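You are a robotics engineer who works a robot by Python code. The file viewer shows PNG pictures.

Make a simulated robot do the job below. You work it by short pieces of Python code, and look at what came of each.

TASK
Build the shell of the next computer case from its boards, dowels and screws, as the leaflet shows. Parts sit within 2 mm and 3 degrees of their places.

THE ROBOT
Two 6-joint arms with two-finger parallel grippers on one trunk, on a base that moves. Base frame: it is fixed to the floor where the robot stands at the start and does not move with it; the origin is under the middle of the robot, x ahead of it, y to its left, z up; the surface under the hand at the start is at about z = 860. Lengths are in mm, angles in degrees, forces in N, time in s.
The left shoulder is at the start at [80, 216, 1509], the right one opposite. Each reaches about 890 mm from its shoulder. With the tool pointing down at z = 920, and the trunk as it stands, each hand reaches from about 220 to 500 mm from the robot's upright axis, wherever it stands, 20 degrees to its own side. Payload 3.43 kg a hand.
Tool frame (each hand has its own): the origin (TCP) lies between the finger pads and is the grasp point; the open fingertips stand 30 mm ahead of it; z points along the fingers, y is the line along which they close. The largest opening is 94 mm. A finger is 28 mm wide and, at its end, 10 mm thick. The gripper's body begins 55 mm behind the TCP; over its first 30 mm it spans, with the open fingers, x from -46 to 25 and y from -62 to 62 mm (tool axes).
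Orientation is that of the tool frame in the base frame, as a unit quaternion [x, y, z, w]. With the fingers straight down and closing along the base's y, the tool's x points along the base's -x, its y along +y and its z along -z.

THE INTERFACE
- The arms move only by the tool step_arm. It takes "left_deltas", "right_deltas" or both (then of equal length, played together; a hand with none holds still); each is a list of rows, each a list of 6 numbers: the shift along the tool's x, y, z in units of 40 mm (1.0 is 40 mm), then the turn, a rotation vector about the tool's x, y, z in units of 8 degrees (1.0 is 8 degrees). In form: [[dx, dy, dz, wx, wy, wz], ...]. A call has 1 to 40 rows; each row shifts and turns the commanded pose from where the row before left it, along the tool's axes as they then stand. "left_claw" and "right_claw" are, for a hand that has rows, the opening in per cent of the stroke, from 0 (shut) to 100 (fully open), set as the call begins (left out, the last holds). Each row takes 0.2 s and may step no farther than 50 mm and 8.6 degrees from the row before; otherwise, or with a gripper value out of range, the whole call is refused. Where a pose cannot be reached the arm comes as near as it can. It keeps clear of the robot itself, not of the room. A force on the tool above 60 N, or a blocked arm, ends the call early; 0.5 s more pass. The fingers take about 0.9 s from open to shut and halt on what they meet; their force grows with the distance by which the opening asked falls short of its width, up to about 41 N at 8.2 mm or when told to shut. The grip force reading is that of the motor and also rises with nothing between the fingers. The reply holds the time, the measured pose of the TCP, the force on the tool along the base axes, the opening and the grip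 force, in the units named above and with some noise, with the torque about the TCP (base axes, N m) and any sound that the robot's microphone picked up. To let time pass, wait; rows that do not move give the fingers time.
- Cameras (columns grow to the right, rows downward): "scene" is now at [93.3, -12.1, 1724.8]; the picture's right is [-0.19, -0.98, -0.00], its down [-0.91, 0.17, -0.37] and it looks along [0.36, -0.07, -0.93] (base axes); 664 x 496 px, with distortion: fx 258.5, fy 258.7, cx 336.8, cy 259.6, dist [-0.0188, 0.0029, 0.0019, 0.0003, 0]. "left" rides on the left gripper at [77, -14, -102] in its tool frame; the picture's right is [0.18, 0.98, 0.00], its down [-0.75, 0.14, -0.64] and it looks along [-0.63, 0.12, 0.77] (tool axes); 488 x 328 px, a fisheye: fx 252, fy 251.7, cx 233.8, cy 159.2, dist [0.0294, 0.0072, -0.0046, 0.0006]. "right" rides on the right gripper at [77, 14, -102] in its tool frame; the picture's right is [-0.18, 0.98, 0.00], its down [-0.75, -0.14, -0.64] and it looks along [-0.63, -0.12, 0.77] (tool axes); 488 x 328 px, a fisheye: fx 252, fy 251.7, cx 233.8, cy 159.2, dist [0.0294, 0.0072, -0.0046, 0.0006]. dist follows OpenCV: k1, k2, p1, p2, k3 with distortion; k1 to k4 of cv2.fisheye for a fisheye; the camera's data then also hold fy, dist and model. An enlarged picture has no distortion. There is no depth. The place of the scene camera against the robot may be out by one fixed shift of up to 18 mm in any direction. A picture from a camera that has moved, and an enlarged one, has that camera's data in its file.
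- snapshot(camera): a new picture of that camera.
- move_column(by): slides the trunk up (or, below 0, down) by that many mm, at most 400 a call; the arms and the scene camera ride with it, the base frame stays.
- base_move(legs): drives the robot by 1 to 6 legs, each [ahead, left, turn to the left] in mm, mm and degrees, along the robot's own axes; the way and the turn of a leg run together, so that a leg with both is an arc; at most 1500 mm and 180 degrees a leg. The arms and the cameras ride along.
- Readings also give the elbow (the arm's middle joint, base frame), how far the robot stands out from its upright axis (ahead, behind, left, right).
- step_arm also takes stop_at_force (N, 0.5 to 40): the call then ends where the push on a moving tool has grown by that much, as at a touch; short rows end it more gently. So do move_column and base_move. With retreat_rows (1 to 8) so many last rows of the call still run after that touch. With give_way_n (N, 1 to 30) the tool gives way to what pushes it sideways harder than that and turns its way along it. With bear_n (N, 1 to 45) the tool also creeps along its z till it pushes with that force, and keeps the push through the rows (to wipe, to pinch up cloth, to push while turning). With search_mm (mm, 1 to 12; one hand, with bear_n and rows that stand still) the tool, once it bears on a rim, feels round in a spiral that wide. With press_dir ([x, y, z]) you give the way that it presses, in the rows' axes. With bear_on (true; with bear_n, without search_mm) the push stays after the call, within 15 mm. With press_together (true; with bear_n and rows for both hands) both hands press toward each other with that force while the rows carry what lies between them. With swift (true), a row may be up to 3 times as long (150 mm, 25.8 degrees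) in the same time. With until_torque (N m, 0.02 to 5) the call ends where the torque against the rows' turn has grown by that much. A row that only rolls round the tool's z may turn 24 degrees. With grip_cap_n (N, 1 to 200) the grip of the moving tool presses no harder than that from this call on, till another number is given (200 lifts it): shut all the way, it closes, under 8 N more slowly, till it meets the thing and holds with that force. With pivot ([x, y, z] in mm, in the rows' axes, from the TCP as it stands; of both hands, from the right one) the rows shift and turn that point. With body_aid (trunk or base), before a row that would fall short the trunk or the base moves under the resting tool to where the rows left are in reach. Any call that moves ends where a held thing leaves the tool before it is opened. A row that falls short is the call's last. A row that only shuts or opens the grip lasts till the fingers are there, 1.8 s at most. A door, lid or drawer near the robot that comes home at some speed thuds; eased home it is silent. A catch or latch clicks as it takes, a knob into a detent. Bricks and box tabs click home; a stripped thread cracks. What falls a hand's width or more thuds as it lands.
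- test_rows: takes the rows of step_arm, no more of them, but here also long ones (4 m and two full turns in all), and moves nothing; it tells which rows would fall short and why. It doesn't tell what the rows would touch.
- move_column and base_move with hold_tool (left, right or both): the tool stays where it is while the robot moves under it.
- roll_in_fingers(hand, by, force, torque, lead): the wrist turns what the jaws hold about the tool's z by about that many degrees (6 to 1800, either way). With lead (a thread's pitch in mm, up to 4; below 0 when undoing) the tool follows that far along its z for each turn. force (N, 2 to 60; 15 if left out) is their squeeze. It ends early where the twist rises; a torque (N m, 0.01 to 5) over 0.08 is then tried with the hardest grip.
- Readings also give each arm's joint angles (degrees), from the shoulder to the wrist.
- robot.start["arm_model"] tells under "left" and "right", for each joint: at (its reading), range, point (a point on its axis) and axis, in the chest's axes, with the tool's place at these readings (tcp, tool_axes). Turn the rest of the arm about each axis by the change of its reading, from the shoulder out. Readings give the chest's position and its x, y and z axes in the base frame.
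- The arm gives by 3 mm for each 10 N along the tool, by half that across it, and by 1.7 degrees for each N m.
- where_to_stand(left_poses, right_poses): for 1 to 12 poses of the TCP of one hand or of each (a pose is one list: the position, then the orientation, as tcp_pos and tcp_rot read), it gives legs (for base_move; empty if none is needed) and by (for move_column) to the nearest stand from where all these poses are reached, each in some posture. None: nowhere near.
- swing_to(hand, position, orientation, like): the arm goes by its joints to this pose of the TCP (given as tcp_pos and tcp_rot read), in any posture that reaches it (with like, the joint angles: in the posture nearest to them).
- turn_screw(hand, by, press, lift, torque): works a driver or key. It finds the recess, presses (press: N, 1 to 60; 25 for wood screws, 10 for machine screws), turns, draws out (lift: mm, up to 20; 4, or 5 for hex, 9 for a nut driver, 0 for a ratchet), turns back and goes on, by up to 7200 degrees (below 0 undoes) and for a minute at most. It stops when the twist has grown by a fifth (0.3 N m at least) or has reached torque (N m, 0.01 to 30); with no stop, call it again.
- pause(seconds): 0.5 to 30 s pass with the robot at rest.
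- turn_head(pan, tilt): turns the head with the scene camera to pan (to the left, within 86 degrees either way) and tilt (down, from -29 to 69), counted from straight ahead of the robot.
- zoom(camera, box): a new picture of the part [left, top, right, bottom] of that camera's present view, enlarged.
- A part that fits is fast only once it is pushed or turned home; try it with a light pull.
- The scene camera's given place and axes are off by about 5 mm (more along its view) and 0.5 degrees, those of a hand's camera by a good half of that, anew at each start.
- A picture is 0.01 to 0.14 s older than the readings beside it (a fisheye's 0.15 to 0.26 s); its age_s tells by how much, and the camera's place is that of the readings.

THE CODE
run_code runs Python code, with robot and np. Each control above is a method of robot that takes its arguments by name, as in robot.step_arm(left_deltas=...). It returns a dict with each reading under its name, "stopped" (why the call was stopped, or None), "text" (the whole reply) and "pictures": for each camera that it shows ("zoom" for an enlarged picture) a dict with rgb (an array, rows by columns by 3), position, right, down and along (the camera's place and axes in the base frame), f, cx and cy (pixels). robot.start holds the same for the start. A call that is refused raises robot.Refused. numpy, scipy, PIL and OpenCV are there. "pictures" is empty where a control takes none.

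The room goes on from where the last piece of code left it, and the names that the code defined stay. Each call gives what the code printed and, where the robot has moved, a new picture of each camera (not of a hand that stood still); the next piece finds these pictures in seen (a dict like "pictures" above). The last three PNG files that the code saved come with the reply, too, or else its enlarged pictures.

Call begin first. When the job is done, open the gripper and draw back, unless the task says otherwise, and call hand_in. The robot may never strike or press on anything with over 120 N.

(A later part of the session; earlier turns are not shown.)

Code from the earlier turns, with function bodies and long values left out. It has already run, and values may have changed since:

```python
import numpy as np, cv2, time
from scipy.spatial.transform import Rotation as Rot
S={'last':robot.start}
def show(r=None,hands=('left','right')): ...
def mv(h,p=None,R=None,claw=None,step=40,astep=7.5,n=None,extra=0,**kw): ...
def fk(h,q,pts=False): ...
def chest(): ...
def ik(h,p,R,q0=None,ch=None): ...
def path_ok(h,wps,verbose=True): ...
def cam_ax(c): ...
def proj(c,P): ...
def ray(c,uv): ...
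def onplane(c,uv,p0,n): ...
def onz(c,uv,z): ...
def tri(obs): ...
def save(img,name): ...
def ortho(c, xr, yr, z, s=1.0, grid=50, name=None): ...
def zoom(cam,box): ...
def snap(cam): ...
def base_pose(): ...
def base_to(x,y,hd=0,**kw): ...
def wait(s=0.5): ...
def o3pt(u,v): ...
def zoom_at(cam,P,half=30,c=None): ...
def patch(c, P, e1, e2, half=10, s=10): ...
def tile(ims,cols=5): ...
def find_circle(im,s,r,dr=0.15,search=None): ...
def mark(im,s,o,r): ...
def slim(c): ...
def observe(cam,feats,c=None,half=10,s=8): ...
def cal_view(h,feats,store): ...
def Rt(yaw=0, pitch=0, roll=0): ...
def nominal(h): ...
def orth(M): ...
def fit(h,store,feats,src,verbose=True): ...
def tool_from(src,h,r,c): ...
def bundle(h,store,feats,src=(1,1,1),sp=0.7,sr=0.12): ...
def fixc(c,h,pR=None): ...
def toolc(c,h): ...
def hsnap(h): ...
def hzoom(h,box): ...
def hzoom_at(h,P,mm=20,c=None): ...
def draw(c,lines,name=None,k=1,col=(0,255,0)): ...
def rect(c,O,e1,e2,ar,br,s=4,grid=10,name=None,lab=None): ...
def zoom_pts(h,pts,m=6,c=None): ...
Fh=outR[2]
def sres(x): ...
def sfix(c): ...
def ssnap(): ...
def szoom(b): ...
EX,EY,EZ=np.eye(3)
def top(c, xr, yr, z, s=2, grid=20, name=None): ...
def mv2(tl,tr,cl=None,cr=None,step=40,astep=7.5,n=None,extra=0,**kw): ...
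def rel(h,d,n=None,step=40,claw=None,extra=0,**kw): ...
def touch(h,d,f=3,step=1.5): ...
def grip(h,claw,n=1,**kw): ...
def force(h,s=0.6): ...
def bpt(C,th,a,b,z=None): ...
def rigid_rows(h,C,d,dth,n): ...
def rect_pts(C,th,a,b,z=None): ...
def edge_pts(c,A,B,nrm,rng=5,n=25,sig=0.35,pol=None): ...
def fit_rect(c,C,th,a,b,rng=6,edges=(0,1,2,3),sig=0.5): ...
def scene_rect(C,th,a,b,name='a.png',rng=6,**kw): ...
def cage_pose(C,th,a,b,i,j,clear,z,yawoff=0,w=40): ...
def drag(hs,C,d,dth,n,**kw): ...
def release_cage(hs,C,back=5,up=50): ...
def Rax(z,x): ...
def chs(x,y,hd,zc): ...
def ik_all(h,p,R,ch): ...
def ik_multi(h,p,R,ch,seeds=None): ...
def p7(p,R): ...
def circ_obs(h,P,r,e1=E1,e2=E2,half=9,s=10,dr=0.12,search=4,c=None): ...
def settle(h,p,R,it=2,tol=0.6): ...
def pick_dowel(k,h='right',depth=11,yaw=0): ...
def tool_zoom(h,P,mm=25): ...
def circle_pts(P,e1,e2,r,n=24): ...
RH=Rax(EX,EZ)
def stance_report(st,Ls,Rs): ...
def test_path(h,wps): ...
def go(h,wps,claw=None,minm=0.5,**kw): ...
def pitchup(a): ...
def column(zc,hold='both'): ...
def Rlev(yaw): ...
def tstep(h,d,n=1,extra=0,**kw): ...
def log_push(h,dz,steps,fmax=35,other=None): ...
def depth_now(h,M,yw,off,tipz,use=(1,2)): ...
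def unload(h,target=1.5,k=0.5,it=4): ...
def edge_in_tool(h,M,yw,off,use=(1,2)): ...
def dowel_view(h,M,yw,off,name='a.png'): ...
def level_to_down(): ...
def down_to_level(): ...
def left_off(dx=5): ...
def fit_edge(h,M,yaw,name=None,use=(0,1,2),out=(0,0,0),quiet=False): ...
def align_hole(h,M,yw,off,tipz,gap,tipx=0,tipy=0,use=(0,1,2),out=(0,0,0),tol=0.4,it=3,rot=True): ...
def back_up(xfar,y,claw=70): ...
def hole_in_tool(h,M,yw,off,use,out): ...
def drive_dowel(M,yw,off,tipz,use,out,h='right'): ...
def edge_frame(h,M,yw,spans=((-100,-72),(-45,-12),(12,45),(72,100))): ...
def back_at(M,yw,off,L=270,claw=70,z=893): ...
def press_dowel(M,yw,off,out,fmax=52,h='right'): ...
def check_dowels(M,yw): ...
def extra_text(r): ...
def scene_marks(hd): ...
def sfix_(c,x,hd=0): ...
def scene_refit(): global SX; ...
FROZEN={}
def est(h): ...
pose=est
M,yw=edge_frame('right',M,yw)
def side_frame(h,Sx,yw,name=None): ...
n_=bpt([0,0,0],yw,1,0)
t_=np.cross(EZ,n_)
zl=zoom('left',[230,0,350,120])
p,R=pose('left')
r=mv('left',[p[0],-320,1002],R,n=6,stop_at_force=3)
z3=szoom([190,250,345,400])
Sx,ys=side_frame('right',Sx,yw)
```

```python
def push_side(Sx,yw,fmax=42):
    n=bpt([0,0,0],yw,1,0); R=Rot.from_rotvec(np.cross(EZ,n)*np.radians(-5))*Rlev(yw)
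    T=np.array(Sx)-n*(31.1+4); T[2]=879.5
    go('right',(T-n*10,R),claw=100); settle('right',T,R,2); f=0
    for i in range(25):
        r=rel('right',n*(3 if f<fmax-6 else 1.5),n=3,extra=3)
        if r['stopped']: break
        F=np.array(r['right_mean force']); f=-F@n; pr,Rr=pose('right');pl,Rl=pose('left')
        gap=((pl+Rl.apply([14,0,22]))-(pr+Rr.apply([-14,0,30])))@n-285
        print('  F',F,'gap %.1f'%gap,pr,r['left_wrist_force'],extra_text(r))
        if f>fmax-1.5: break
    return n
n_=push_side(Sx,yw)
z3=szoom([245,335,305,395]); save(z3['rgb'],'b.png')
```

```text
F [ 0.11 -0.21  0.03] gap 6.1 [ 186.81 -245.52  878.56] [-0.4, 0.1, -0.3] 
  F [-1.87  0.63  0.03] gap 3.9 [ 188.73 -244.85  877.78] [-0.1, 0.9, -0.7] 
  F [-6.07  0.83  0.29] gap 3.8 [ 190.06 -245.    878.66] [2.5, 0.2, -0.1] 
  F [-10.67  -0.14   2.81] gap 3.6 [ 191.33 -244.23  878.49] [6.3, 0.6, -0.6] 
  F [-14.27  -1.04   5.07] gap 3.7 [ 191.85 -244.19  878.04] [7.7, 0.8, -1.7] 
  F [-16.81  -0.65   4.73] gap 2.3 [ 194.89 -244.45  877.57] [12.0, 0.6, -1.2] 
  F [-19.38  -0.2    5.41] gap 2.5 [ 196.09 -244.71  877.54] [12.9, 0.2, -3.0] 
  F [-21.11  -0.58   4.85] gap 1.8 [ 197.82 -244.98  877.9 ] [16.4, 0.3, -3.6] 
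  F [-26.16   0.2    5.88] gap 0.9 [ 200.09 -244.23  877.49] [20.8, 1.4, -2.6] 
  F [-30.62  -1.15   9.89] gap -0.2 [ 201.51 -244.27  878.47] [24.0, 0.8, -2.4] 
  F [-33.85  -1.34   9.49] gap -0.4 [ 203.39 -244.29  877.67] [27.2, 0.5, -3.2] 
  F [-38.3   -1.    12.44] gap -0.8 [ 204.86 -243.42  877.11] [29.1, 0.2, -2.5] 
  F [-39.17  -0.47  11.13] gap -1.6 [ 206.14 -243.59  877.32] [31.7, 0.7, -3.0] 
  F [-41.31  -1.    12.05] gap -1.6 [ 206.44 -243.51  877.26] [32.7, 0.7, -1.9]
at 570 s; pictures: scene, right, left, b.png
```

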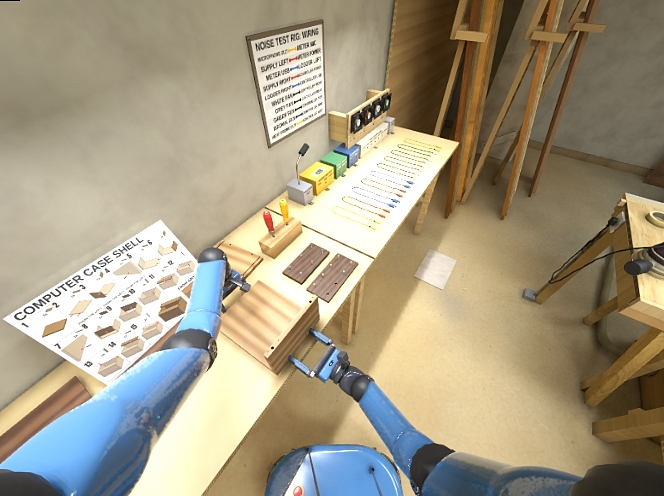

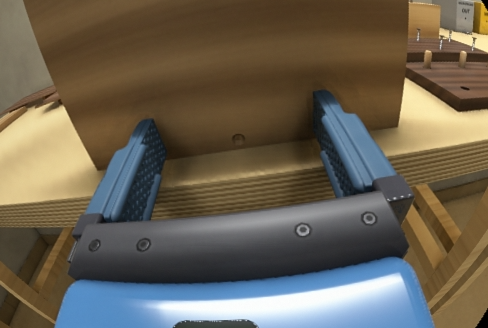

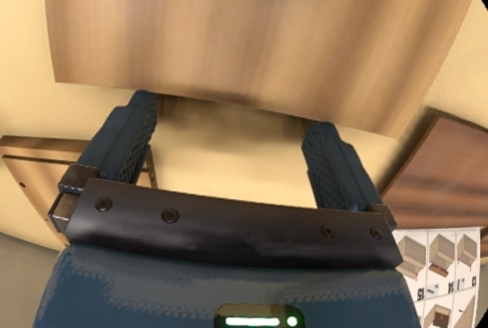

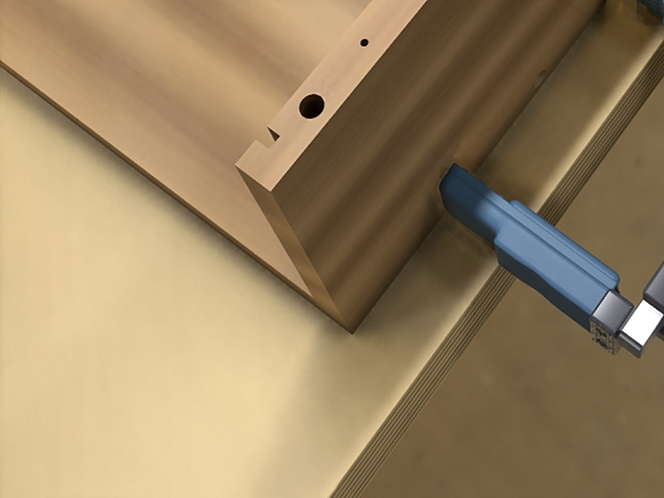

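```python
rel('right',-n_*25,n=8); rel('right',-n_*55,n=3); wait(); print(pose('left')[0])
p,R=pose('left'); r=mv('left',[198+285+13.3,p[1],893.5],Rt(0),step=4,stop_at_force=10); wait(); print(pose('left')[0])
rel('left',[6,0,0]); rel('left',[0,0,45])
go('left',([330,-230,950],Rt(-150))); wait()
zl=hzoom('left',[60,60,420,200]); save(zl['rgb'],'a.png')
```

```text
[ 525.18 -243.65  894.08]
[ 494.47 -243.17  892.51]
at 582 s; pictures: scene, right, left, a.png
```

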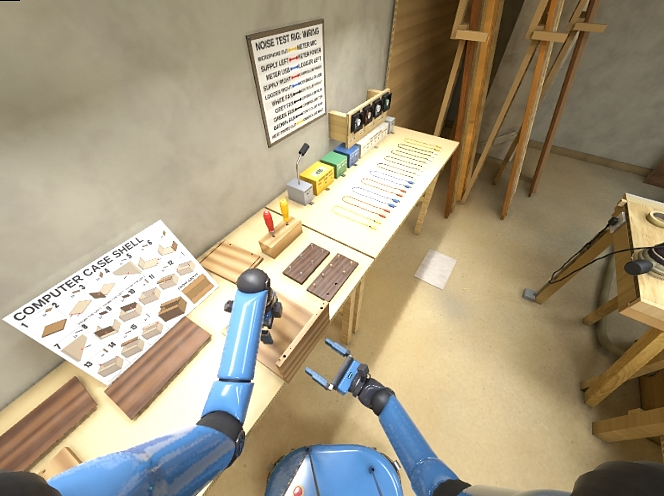

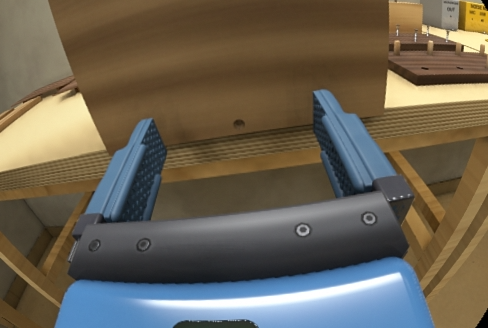

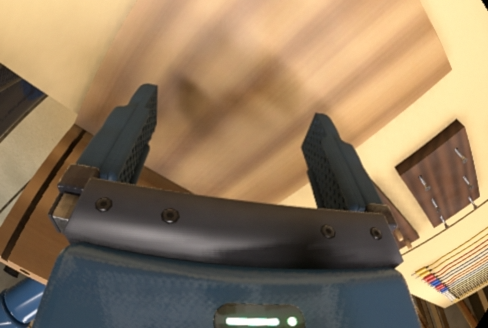

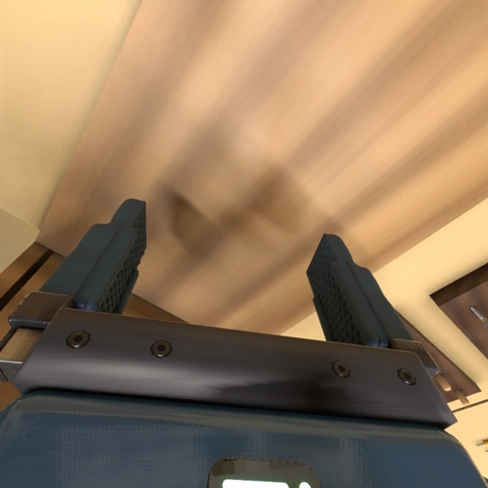

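```python
print(test_path('left',[([330,-80,930],Rt(-90)),([250,-85,915],Rt(-90))]))
go('left',[([330,-90,930],Rt(-90)),([290,-100,920],Rt(-120))]); wait()
zl=hzoom_at('left',[213,-135,870],30); save(np.rot90(zl['rgb'],2),'a.png')
```

```text
every row is in reach
at 586 s; pictures: scene, left, a.png
```

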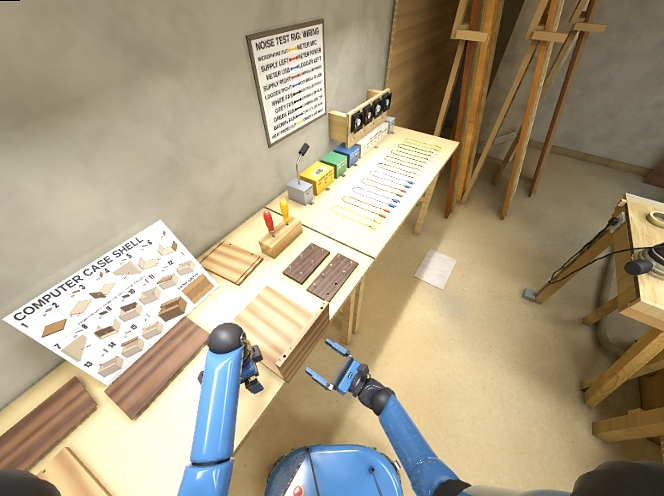

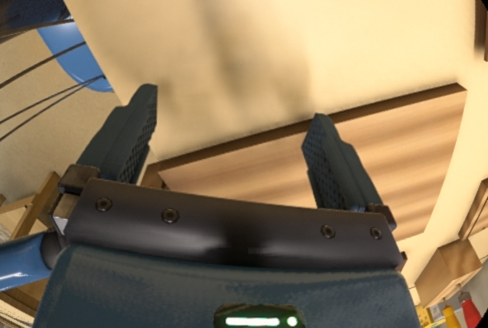

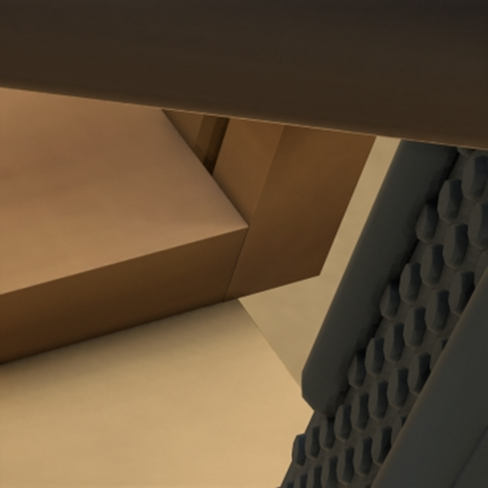

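```python
def rb(a,l,z):
    x,y,hd=base_pose(); return bpt([x,y,0],hd,a,l,z)
def Rr(yaw): return Rt(base_pose()[2]+yaw)
def park_left(z=960): go('left',(rb(330,480,z),Rr(45)))
def park_right(z=940): go('right',(rb(330,-300,z),Rr(0)))
go('left',([340,-60,935],Rt(-80))); park_left()
go('right',([70,-250,880],RH)); level_to_down(); park_right()
column(1509,None); show()
base_to(-30,-190,-25); show()
SC=[f.copy() for f in Fh[:6]]
go('right',[([200,-520,990],Rt(-25)),([398,-480,965],Rt(0))],claw=50); wait()
zz=hzoom_at('right',SC[0]-[0,0,8],25); save(zz['rgb'],'a.png')
```

```text
column [-98.9, 81.9, 1506.6] None 
t 601.6 stopped: None
  left [481.3, 72.5, 1019.2] x [-0.981, 0.193, 0.001] z [-0.003, -0.006, -1.0] F [0.2, -0.6, -0.2] T [0.02, -0.03, 0.0] w 93.9 g 0.0
  right [-166.3, -358.4, 998.3] x [-0.552, 0.834, -0.0] z [-0.004, -0.003, -1.0] F [1.2, -0.5, 0.4] T [0.01, 0.01, -0.02] w 93.8 g 0.0
base [ -36.9 -186.6  -25. ] [-35.8, -186.6, -25.2]
t 606.3 stopped: None
  left [465.2, 107.5, 1019.1] x [-0.939, -0.344, -0.001] z [0.003, -0.006, -1.0] F [-0.3, 0.8, 0.3] T [-0.04, 0.01, 0.03] w 93.9 g 0.0
  right [136.9, -595.2, 998.2] x [-0.906, 0.424, -0.001] z [-0.001, -0.006, -1.0] F [-0.1, 0.9, -0.7] T [0.01, 0.04, 0.0] w 93.8 g 0.0
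at 611 s; pictures: scene, right, left, a.png
```

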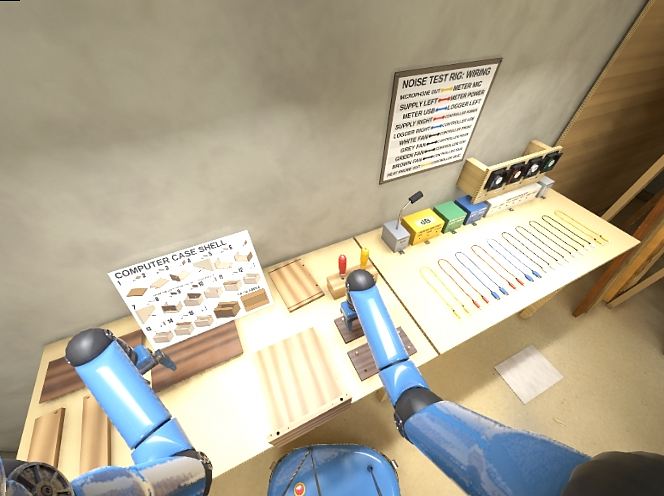

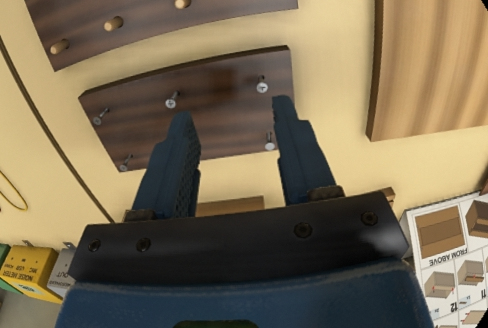

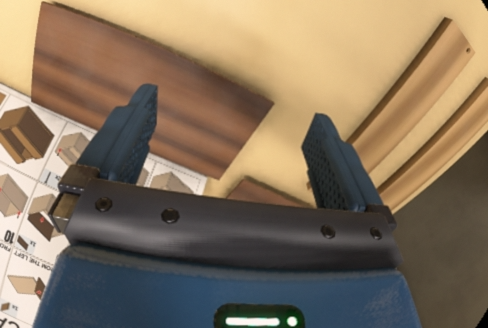

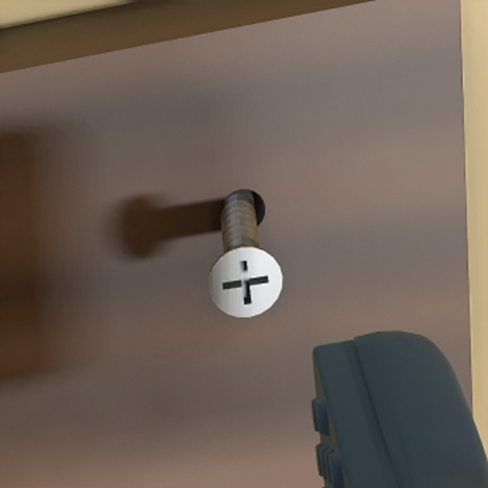

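```python
def pick_screw(k,h='right',depth=6,yaw=0,cap=None):
    P=SC[k].copy();P[2]=894.7; T=P+[0,0,30-depth]; R=Rt(yaw)
    go(h,(T+[0,0,16],R),claw=22); settle(h,T+[0,0,16],R,2)
    r=mv(h,T,R,n=6,stop_at_force=4); assert not r['stopped']
    for i in range(3):
        wait(); o=circ_obs(h,P,3.85,half=8,search=3); p,_=pose(h); d=o['P']-p; print('  offset',d,round(o['r'],2),round(o['sc'],3)); d[2]=0
        if np.linalg.norm(d)<0.35: break
        assert np.linalg.norm(d)<3
        if i<2: rel(h,d)
    grip(h,0,**({'grip_cap_n':cap} if cap else {})); F=force(h); print('  F',F)
    r=rel(h,[0,0,20],n=8,stop_at_force=6); assert not r['stopped']
    rel(h,[0,0,35],n=3); wait(); show(hands=[h]); return o
o=pick_screw(0)
zz=tool_zoom('right',[0,0,42],22)
draw(zz,[circle_pts([0,0,24],EX,EY,3.85),[[0,0,24],[0,0,59]],[[0,0,59]]],'a.png',1.5)
p,R=pose('right'); z3=zoom_pts('scene',[p+R.apply([0,0,20]),p+R.apply([0,0,62])],14); save(z3['rgb'],'b.png')
```

```text
offset [ -0.3    0.29 -23.04] 3.91 0.068
  offset [  0.21  -1.09 -24.15] 3.93 0.07
  offset [  0.18   1.22 -24.16] 3.94 0.067
  grip right 6.5 41.3  
  F [-0.24 -0.2  -0.03]
t 623.6 stopped: None
  right [397.0, -460.1, 973.8] x [-1.0, 0.002, 0.002] z [-0.002, -0.006, -1.0] F [-0.2, -1.2, 0.3] T [-0.02, -0.02, -0.01] w 6.5 g 41.1
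at 624 s; pictures: scene, right, a.png, b.png
```

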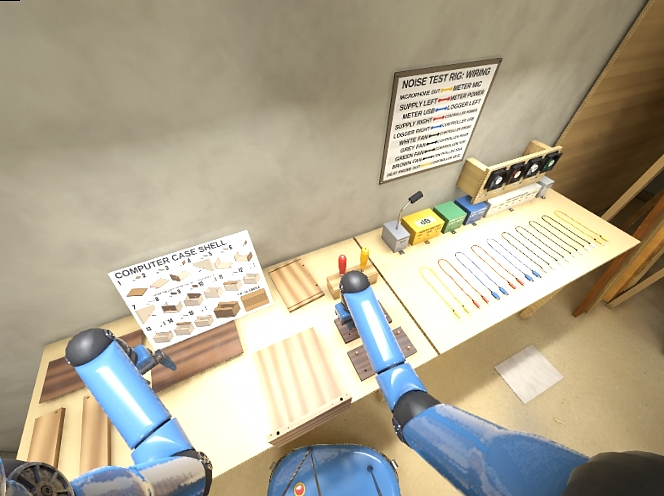

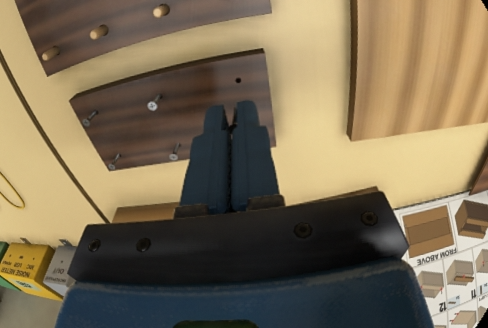

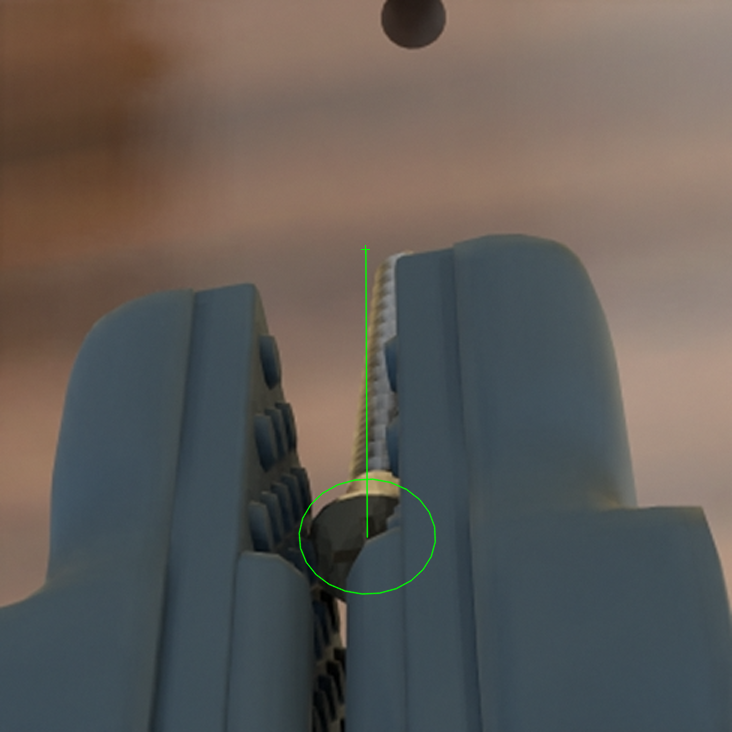

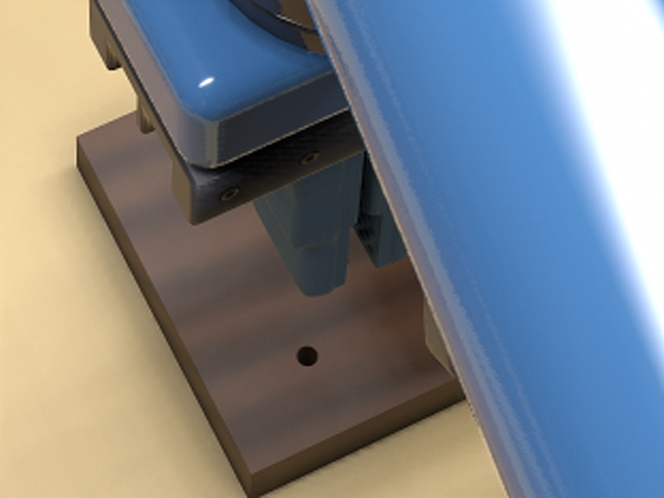

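```python
go('right',([200,-520,995],Rt(-25))); park_right(998)
base_to(-37,-190,-57); base_to(-130,85,-57)
park_right(940); down_to_level(); show()
column(1450,'both')
go('right',([110,-244,867.5],RH)); wait()
Sx,ys=side_frame('right',[196.5,-244,868],0)
p,R=pose('right'); z3=zoom_pts('scene',[p+R.apply([0,0,15]),p+R.apply([0,0,62])],6); 
rect(z3,p,R.apply(EZ),-R.apply(EY),(10,70),(-15,15),12,5,'a.png')
zz=tool_zoom('right',[0,0,42],22); save(zz['rgb'],'b.png')
```

```text
base [ -35.8 -190.   -57.3] [-33.2, -189.7, -57.1]
base [-130.6   85.8  -57.1] [-127.5, 82.7, -56.8]
t 642.4 stopped: None
  left [451.9, 65.4, 1019.6] x [-0.978, 0.209, 0.002] z [-0.002, -0.004, -1.0] F [0.6, -0.2, 0.6] T [-0.02, 0.0, 0.02] w 93.9 g 0.1
  right [49.0, -254.4, 880.6] x [-0.0, 0.0, 1.0] z [1.0, 0.003, 0.0] F [-0.4, 0.5, -1.2] T [0.0, 0.01, -0.01] w 6.5 g 41.4
column [-130.1, 83.7, 1485.8] None left hand out of reach, approached as far as the arm can: row 1
side [ 195.79 -245.3   868.65] yaw 0.26 roll 0.02 20 0.04 4.2 0.054
at 645 s; pictures: scene, right, left, a.png, b.png
```

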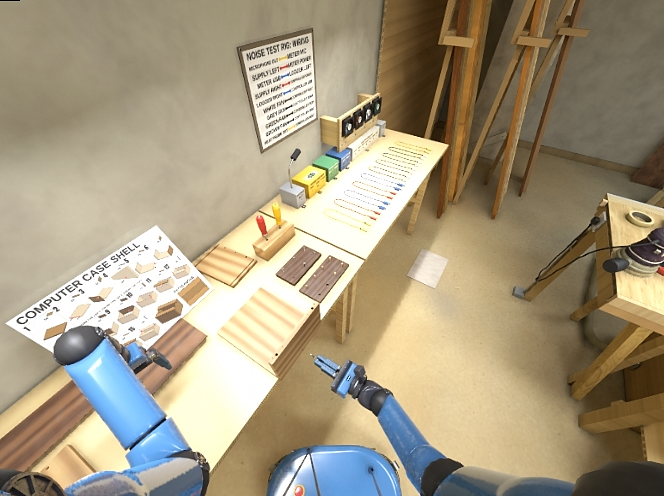

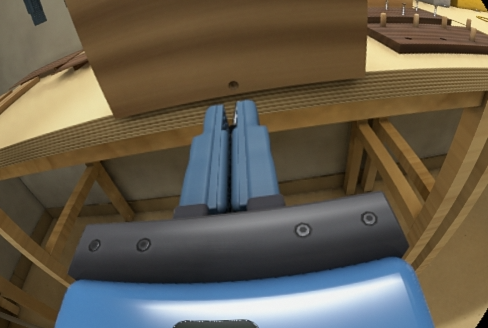

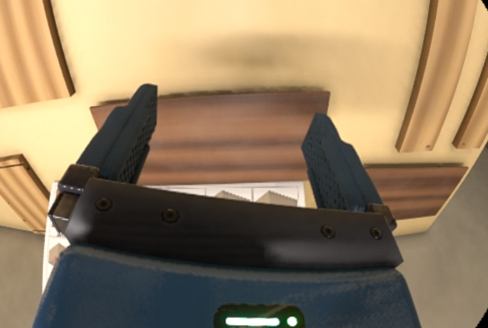

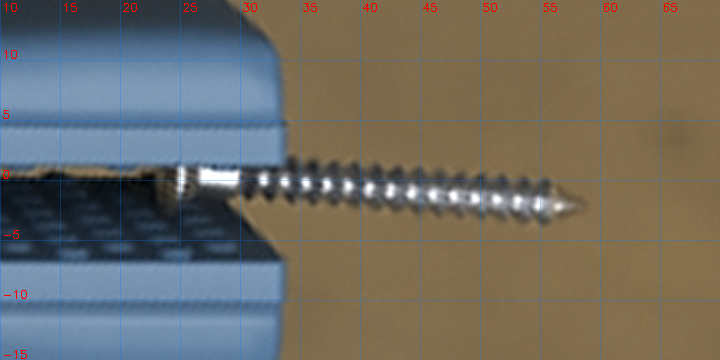

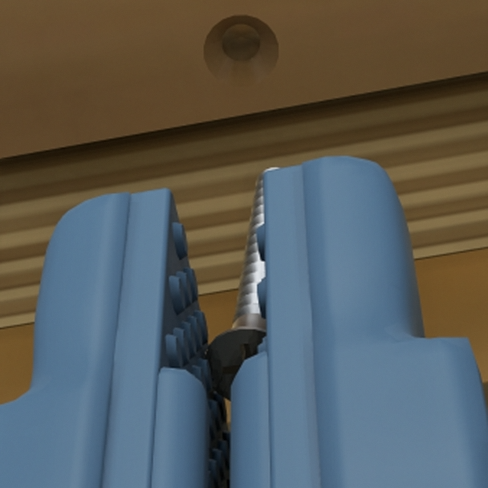

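```python
def screw_lines(head,ax,L=35):
    ax=np.array(ax,float)/np.linalg.norm(ax); e1=np.cross(EY,ax);e1/=np.linalg.norm(e1);e2=np.cross(ax,e1); head=np.array(head,float)
    return [circle_pts(head,e1,e2,3.9),circle_pts(head+ax*31.7,e1,e2,2.0),[head,head+ax*L]]
hd_=np.array([0,0,23.7]); ax_=np.array([0,0.07,1])
im1=draw(zz,screw_lines(hd_,ax_))
go('left',([440,-100,960],Rt(0))); column(1450,'both')
Mb=Sx+bpt([0,0,0],ys,15,0); back_at(Mb,ys,0,claw=100)
def R_for_axis(ax,R):
    ax=np.array(ax,float)/np.linalg.norm(ax); v=np.cross(ax,EZ); s=np.linalg.norm(v)
    return R*Rot.from_rotvec(v/max(s,1e-9)*np.arcsin(s))
def align_screw(Sx,ys,hd_,ax_,gap,it=5,tol=0.5,L=35):
    ax=ax_/np.linalg.norm(ax_); tip=hd_+ax*L; R=R_for_axis(ax,Rlev(ys)); n=bpt([0,0,0],ys,1,0)
    mv('right',Sx-n*gap-R.apply(tip),R,step=10)
    for i in range(it):
        wait(); Sx,_=side_frame('right',Sx,ys); p,R0=pose('right'); e=Sx-n*gap-(p+R0.apply(tip)); print('   err',e,'axis',R0.apply(ax))
        if np.hypot(e[1],e[2])<tol: break
        if i<it-1: rel('right',e)
    return Sx
Sx=align_screw(Sx,ys,hd_,ax_,16,it=5)
zz2=tool_zoom('right',[0,0,50],22); save(tile([im1,zz2['rgb']]),'a.png')
```

```text
column [-130.3, 84.6, 1450.8] None 
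side [ 196.2  -245.37  867.76] yaw 0.18 roll 0.03 20 0.05 4.2 0.056
   err [0.25 1.19 0.28] axis [ 1.  0. -0.]
side [ 195.87 -245.97  868.24] yaw 0.14 roll 0.0 20 0.0 4.19 0.055
   err [ 0.31 -0.91  0.86] axis [ 1.  0. -0.]
side [ 195.52 -244.72  868.31] yaw 0.23 roll 0.03 20 0.05 4.2 0.055
   err [ 0.51  0.16 -0.27] axis [ 1.  0. -0.]
at 658 s; pictures: scene, right, left, a.png
```

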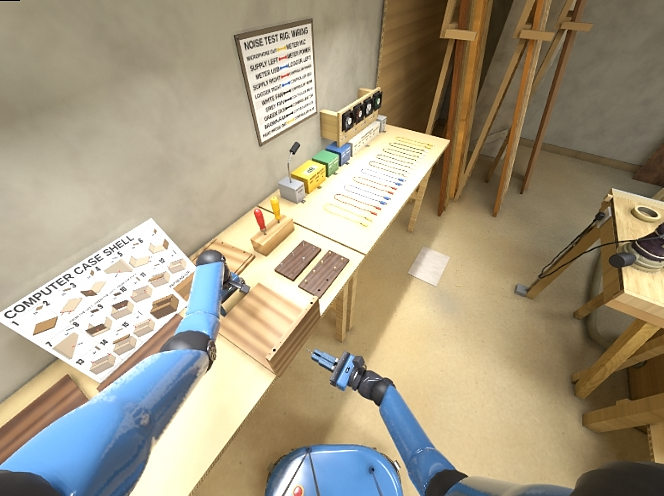

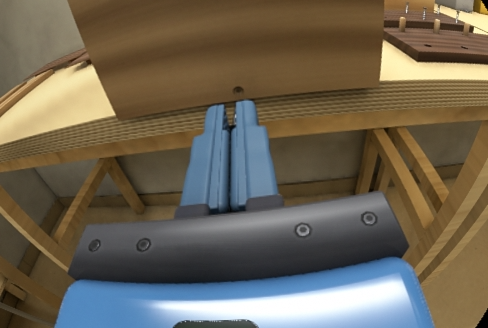

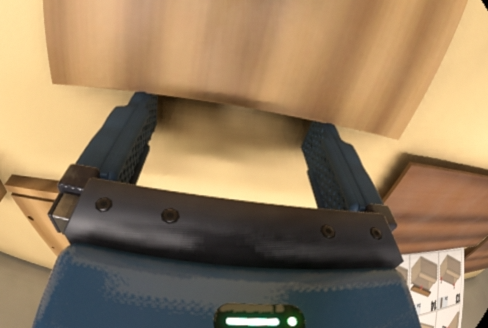

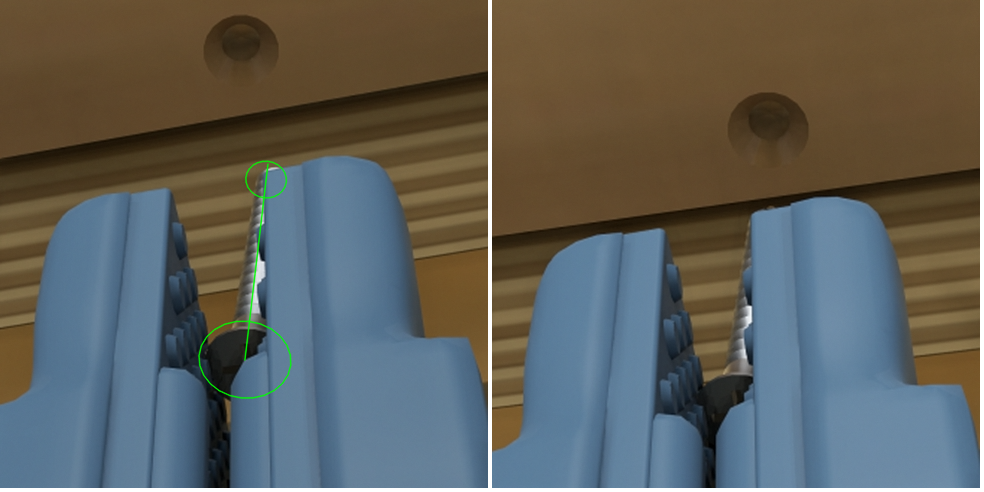

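```python
def screw_top_view(name='a.png',h='right'):
    p,R=pose(h); z3=zoom_pts('scene',[p+R.apply([0,0,15]),p+R.apply([0,0,80])],6)
    return rect(z3,p,R.apply(EZ),-R.apply(EY),(10,80),(-15,15),12,5,name)
screw_top_view();
```

```text
at 658 s; pictures: a.png
```

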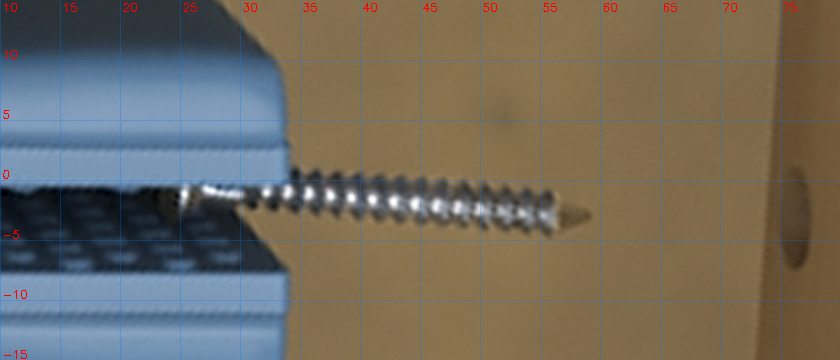

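```python
n_=bpt([0,0,0],ys,1,0); print(S['last']['right_width'])
r=rel('right',n_*16+[0,0.4,0],n=8,stop_at_force=2); wait()
i1=screw_top_view(None); z1=tool_zoom('right',[0,0,50],16)
r=rel('right',n_*8,n=8,stop_at_force=2); print(force('right'),pose('right')[0])
i2=screw_top_view(None); z2=tool_zoom('right',[0,0,50],16)
save(np.vstack([i1,i2]),'a.png'); save(tile([z1['rgb'],z2['rgb']]),'b.png')
```

```text
5.5
  > stopped in row 7 (right hand): the force on the tool changed by as much as was asked; the commanded pose now lies on the row's line, as far along as the tool got 
[-0.48  0.69  0.43] [ 143.09 -247.37  867.72]
at 663 s; pictures: scene, right, a.png, b.png
```

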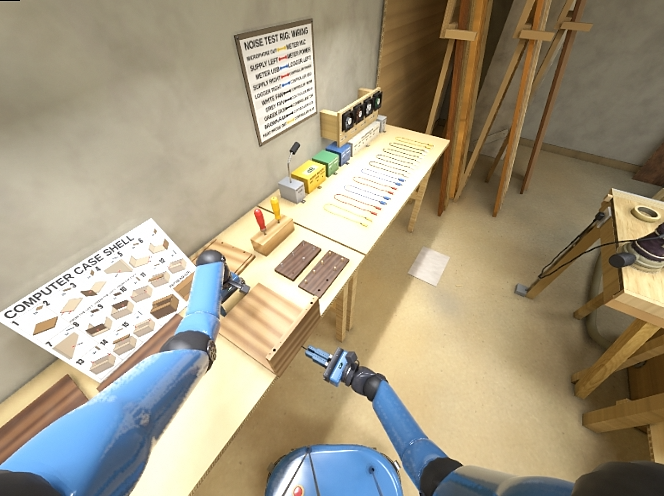

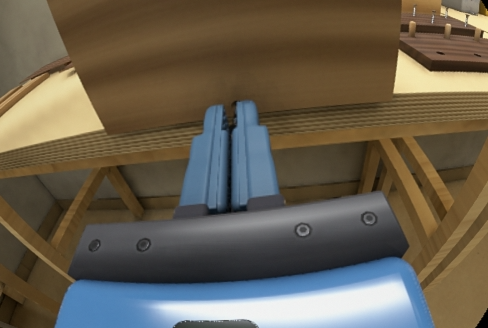

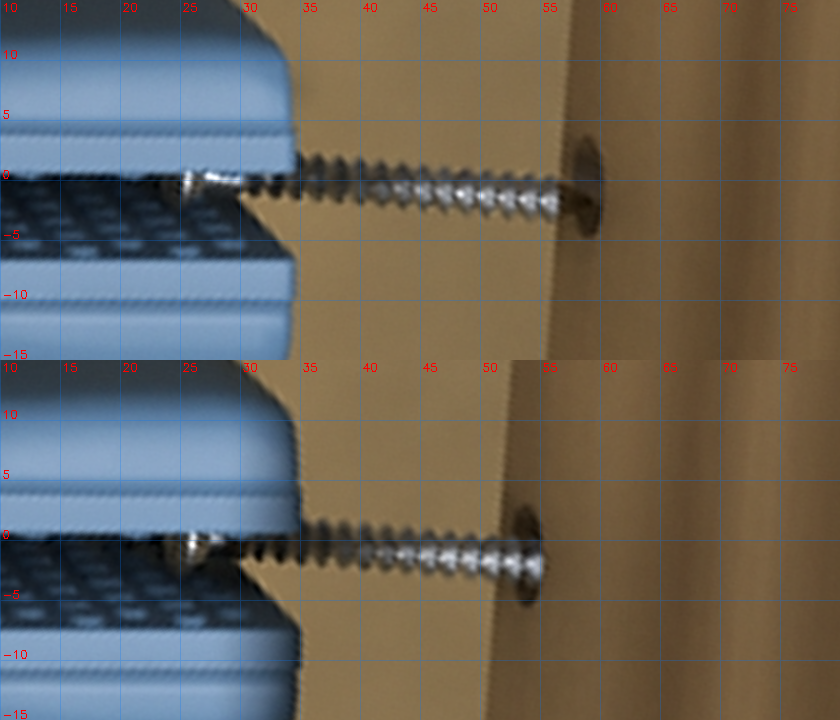

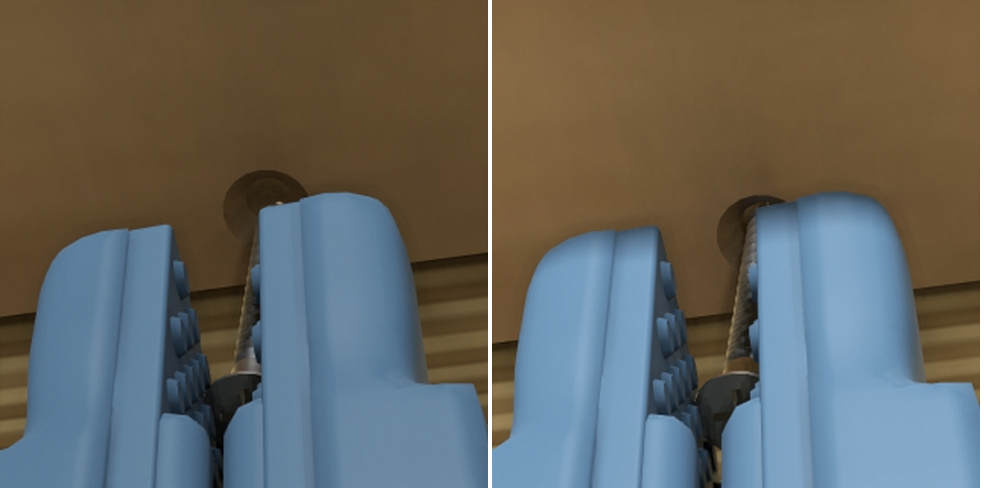

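```python
r=rel('right',[0,0.6,0])
for i in range(8):
    r=rel('right',n_*2,n=2,extra=3); F=np.array(r['right_mean force']); p,R=pose('right'); print(F,p,'tip in',round((p+R.apply([0,2.4,58.7])-Sx)@n_,1),r['right_width'])
    if F[0]<-4: break
i2=screw_top_view('a.png'); z2=tool_zoom('right',[0,0,40],16); save(z2['rgb'],'b.png')
```

```text
[-0.03 -0.22 -0.4 ] [ 145.62 -246.74  868.92] tip in 8.8 5.6
[-0.29  0.16  0.01] [ 147.54 -246.85  869.43] tip in 10.7 5.6
[-0.47  0.19  0.33] [ 149.46 -246.38  868.31] tip in 12.7 5.6
[ 0.16 -0.2  -0.02] [ 151.21 -246.78  868.87] tip in 14.4 5.6
[-0.45 -0.36 -0.09] [ 152.28 -246.2   869.07] tip in 15.5 5.6
[-0.43 -0.19  0.23] [ 154.54 -246.47  869.12] tip in 17.7 5.6
[-2.43 -0.74  1.14] [ 154.69 -246.42  868.98] tip in 17.9 5.6
[-7.69 -0.33  0.52] [ 155.61 -245.94  869.14] tip in 18.8 5.6
at 672 s; pictures: scene, right, a.png, b.png
```

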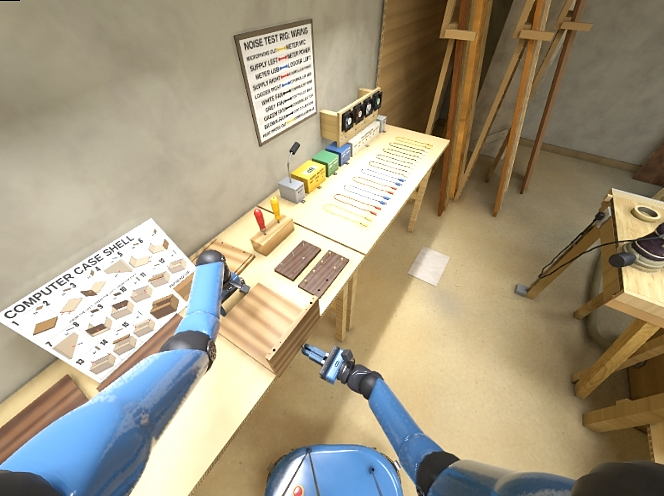

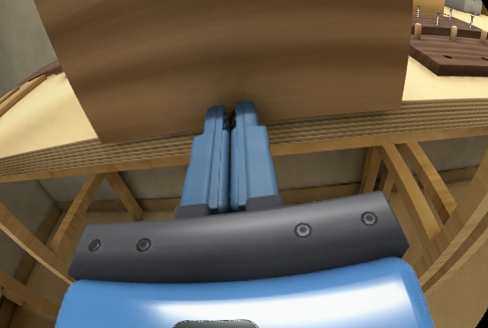

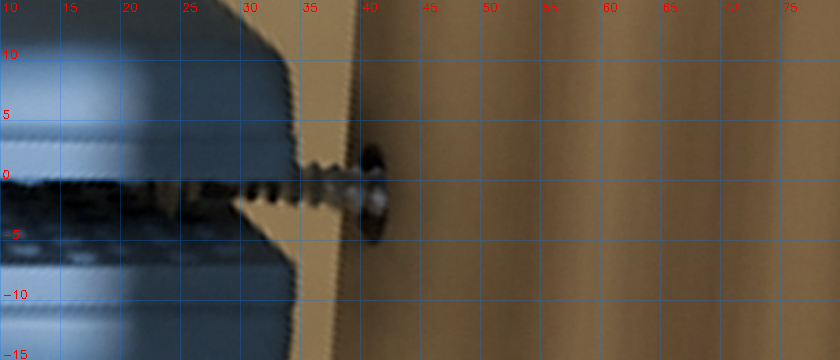

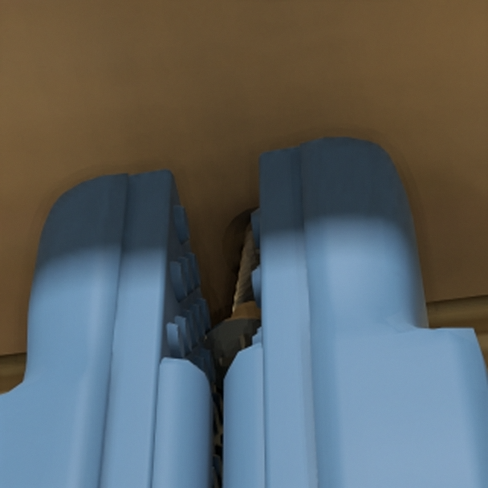

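```python
rel('right',-n_*2.0); print(force('right')); grip('right',25,2); rel('right',-n_*25,n=5); 
go('right',(Sx-n_*75,Rlev(ys)),claw=100,extra=2); wait()
Sx,ys=side_frame('right',Sx,ys)
def head_obs(h,Sx,ys,out,name='a.png'):
    n=bpt([0,0,0],ys,1,0);t=np.cross(EZ,n)
    o=circ_obs(h,Sx-n*out,3.9,-t,-EZ,half=9,s=20,search=4); print('head',o['P'],'rel',o['P']-Sx,round(o['r'],2),round(o['sc'],3))
    if name: save(o['im'],name)
    return o
o=head_obs('right',Sx,ys,17)
zz=hzoom_at('right',Sx-n_*8,20); save(zz['rgb'],'b.png')
```

```text
[-4.05  0.33  0.47]
  grip right 23.3 0.0  
side [ 196.07 -246.08  867.84] yaw 0.13 roll 0.08 20 0.14 4.2 0.059
head [ 179.07 -245.53  866.88] rel [-17.     0.55  -0.96] 3.86 0.069
at 677 s; pictures: scene, right, a.png, b.png
```

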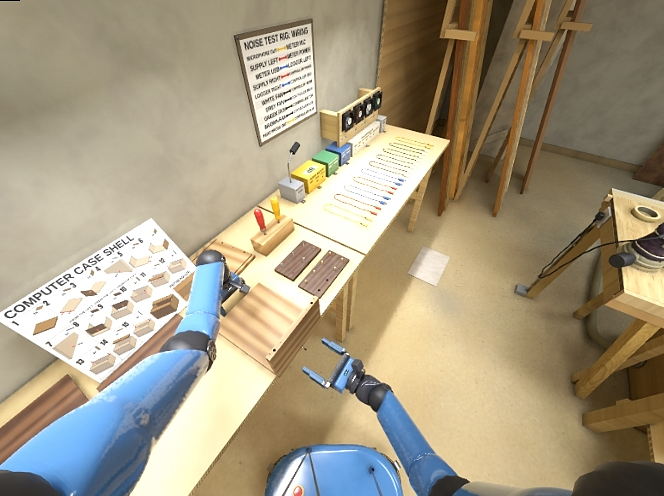

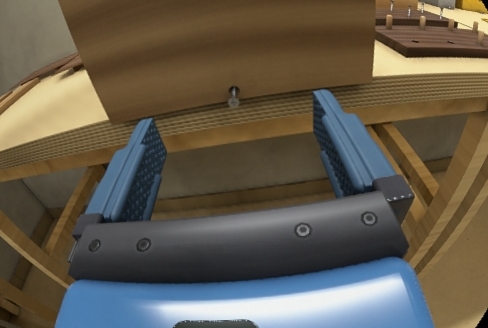

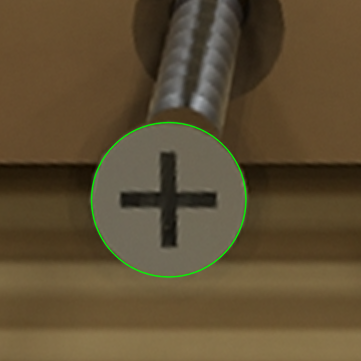

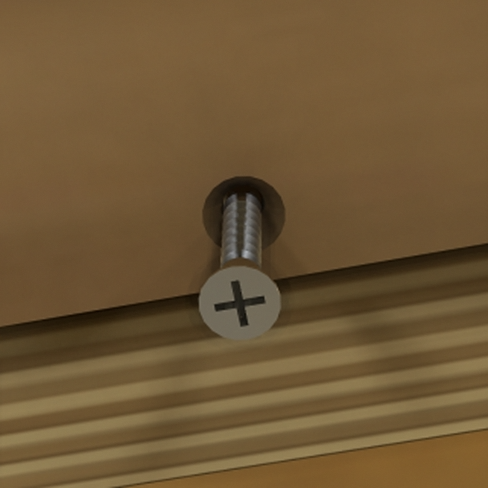

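```python
def leave_work():
    left_off(6); go('left',([440,-100,960],Rt(0))); park_left()
    x,y,hd=base_pose(); go('right',([x+190,y-335,880],RH)); level_to_down(); park_right(); column(1509,None)
leave_work()
base_to(-90,-270,-57); base_to(-90,-270,0); show()
go('right',([430,-555,1010],Rt(0,25)),claw=100); wait()
zz=hzoom('right',[100,30,400,220]); save(np.rot90(zz['rgb'],2),'a.png')
z3=zoom_pts('scene',[[578,-500,900],[578,-640,900],[578,-500,1100],[578,-640,1100]],6); save(z3['rgb'],'b.png')
```

```text
column [-130.3, 83.7, 1508.9] None 
base [ -93.4 -265.7  -57.3] [-94.2, -268.4, -57.3]
base [ -91.2 -270.2   -0.2] [-86.2, -268.9, 0.0]
t 699.7 stopped: None
  left [242.4, 208.6, 1018.8] x [-0.708, -0.706, 0.002] z [-0.005, 0.002, -1.0] F [0.1, -0.4, 0.8] T [0.02, -0.03, -0.01] w 93.8 g 0.2
  right [239.3, -570.6, 997.3] x [-1.0, 0.01, 0.004] z [-0.004, -0.004, -1.0] F [0.2, -0.7, 0.1] T [0.02, -0.03, 0.02] w 94.3 g 0.0
at 702 s; pictures: scene, right, left, a.png, b.png
```

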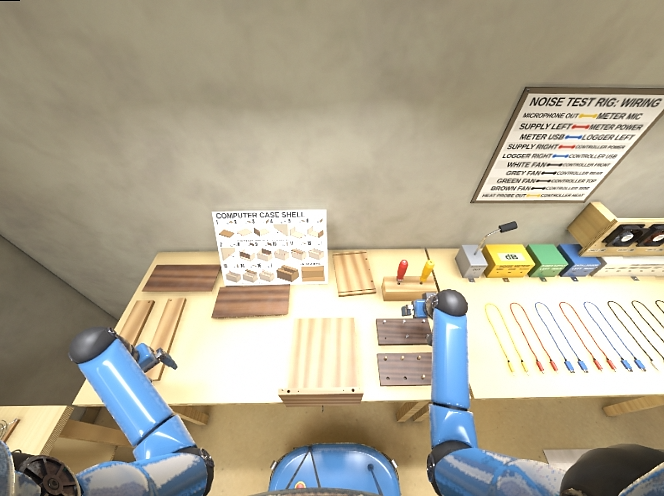

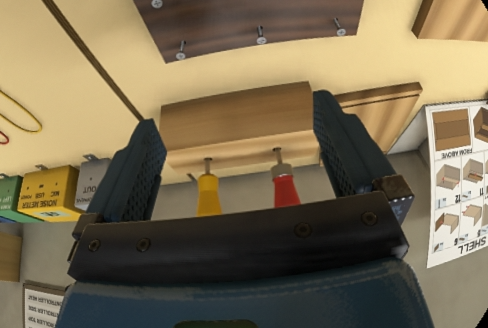

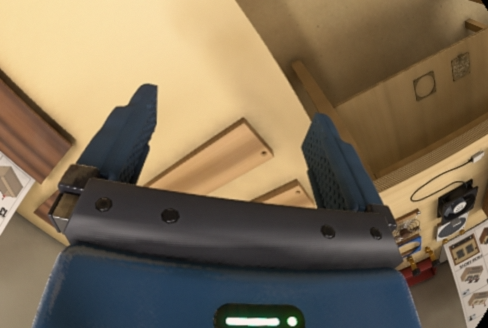

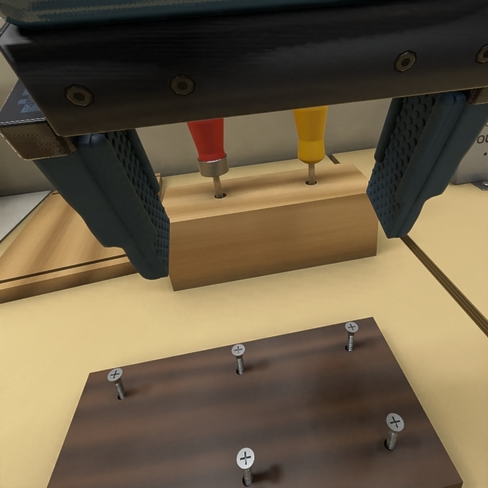

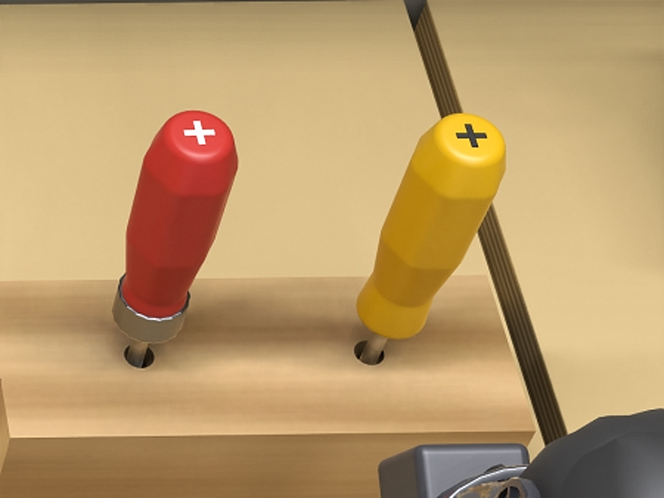

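```python
Ph,e=tri([(zz,[487-220,487-196]),(z3,[139,356])]); print(Ph,e)
d=ray(z3,[199,132])[0]; o_=z3['position']; s_=np.linalg.lstsq(np.array([d[:2]]).T,(Ph-o_)[:2],rcond=None)[0][0]; Pt=o_+d*s_; print(Pt)
rect(z3,[Ph[0],Ph[1],0],-EY,EZ,(-30,30),(900,1080),4,10,'a.png')
print(test_path('right',[([480,-520,1090],Rt(0,10)),([Ph[0],Ph[1],Pt[2]+45],Rt(0))]))
print([ (q.round().tolist(),round(m)) for z_ in (1010,1060,1130) for q,m in ik_multi('right',[Ph[0],Ph[1],z_],Rt(0),chest()) if q[5]<0])
```

```text
[ 588.5  -525.44  929.06] [0.13, 0.13]
[ 589.92 -522.14 1058.18]
every row is in reach
[([3.0, 47.0, 0.0, 36.0, 0.0, -83.0, -4.0], 32), ([3.0, 45.0, 0.0, 49.0, 0.0, -94.0, -4.0], 21), ([3.0, 46.0, 0.0, 60.0, 0.0, -106.0, -4.0], 9)]
at 702 s; pictures: scene, a.png
```

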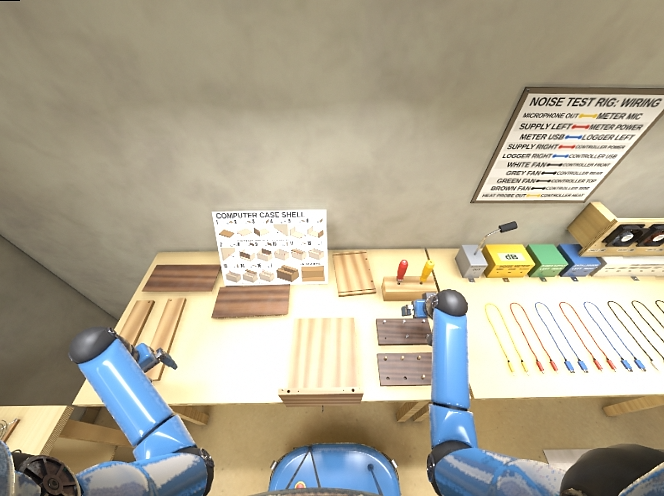

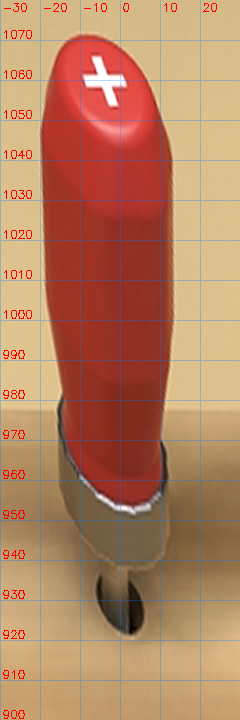

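```python
go('right',[([480,-522,1105],Rt(0,12)),([570,-522,1110],Rt(0))],claw=70); wait()
zA=hzoom_at('right',[590,-522,1045],35); iA=top(zA,(560,620),(-552,-492),1059,8,5)
go('right',([645,-522,1110],Rt(0))); wait()
zB=hzoom_at('right',[590,-522,1045],35); iB=top(zB,(560,620),(-552,-492),1059,8,5)
save(tile([iA,iB]),'a.png')
```

```text
at 707 s; pictures: scene, right, a.png
```

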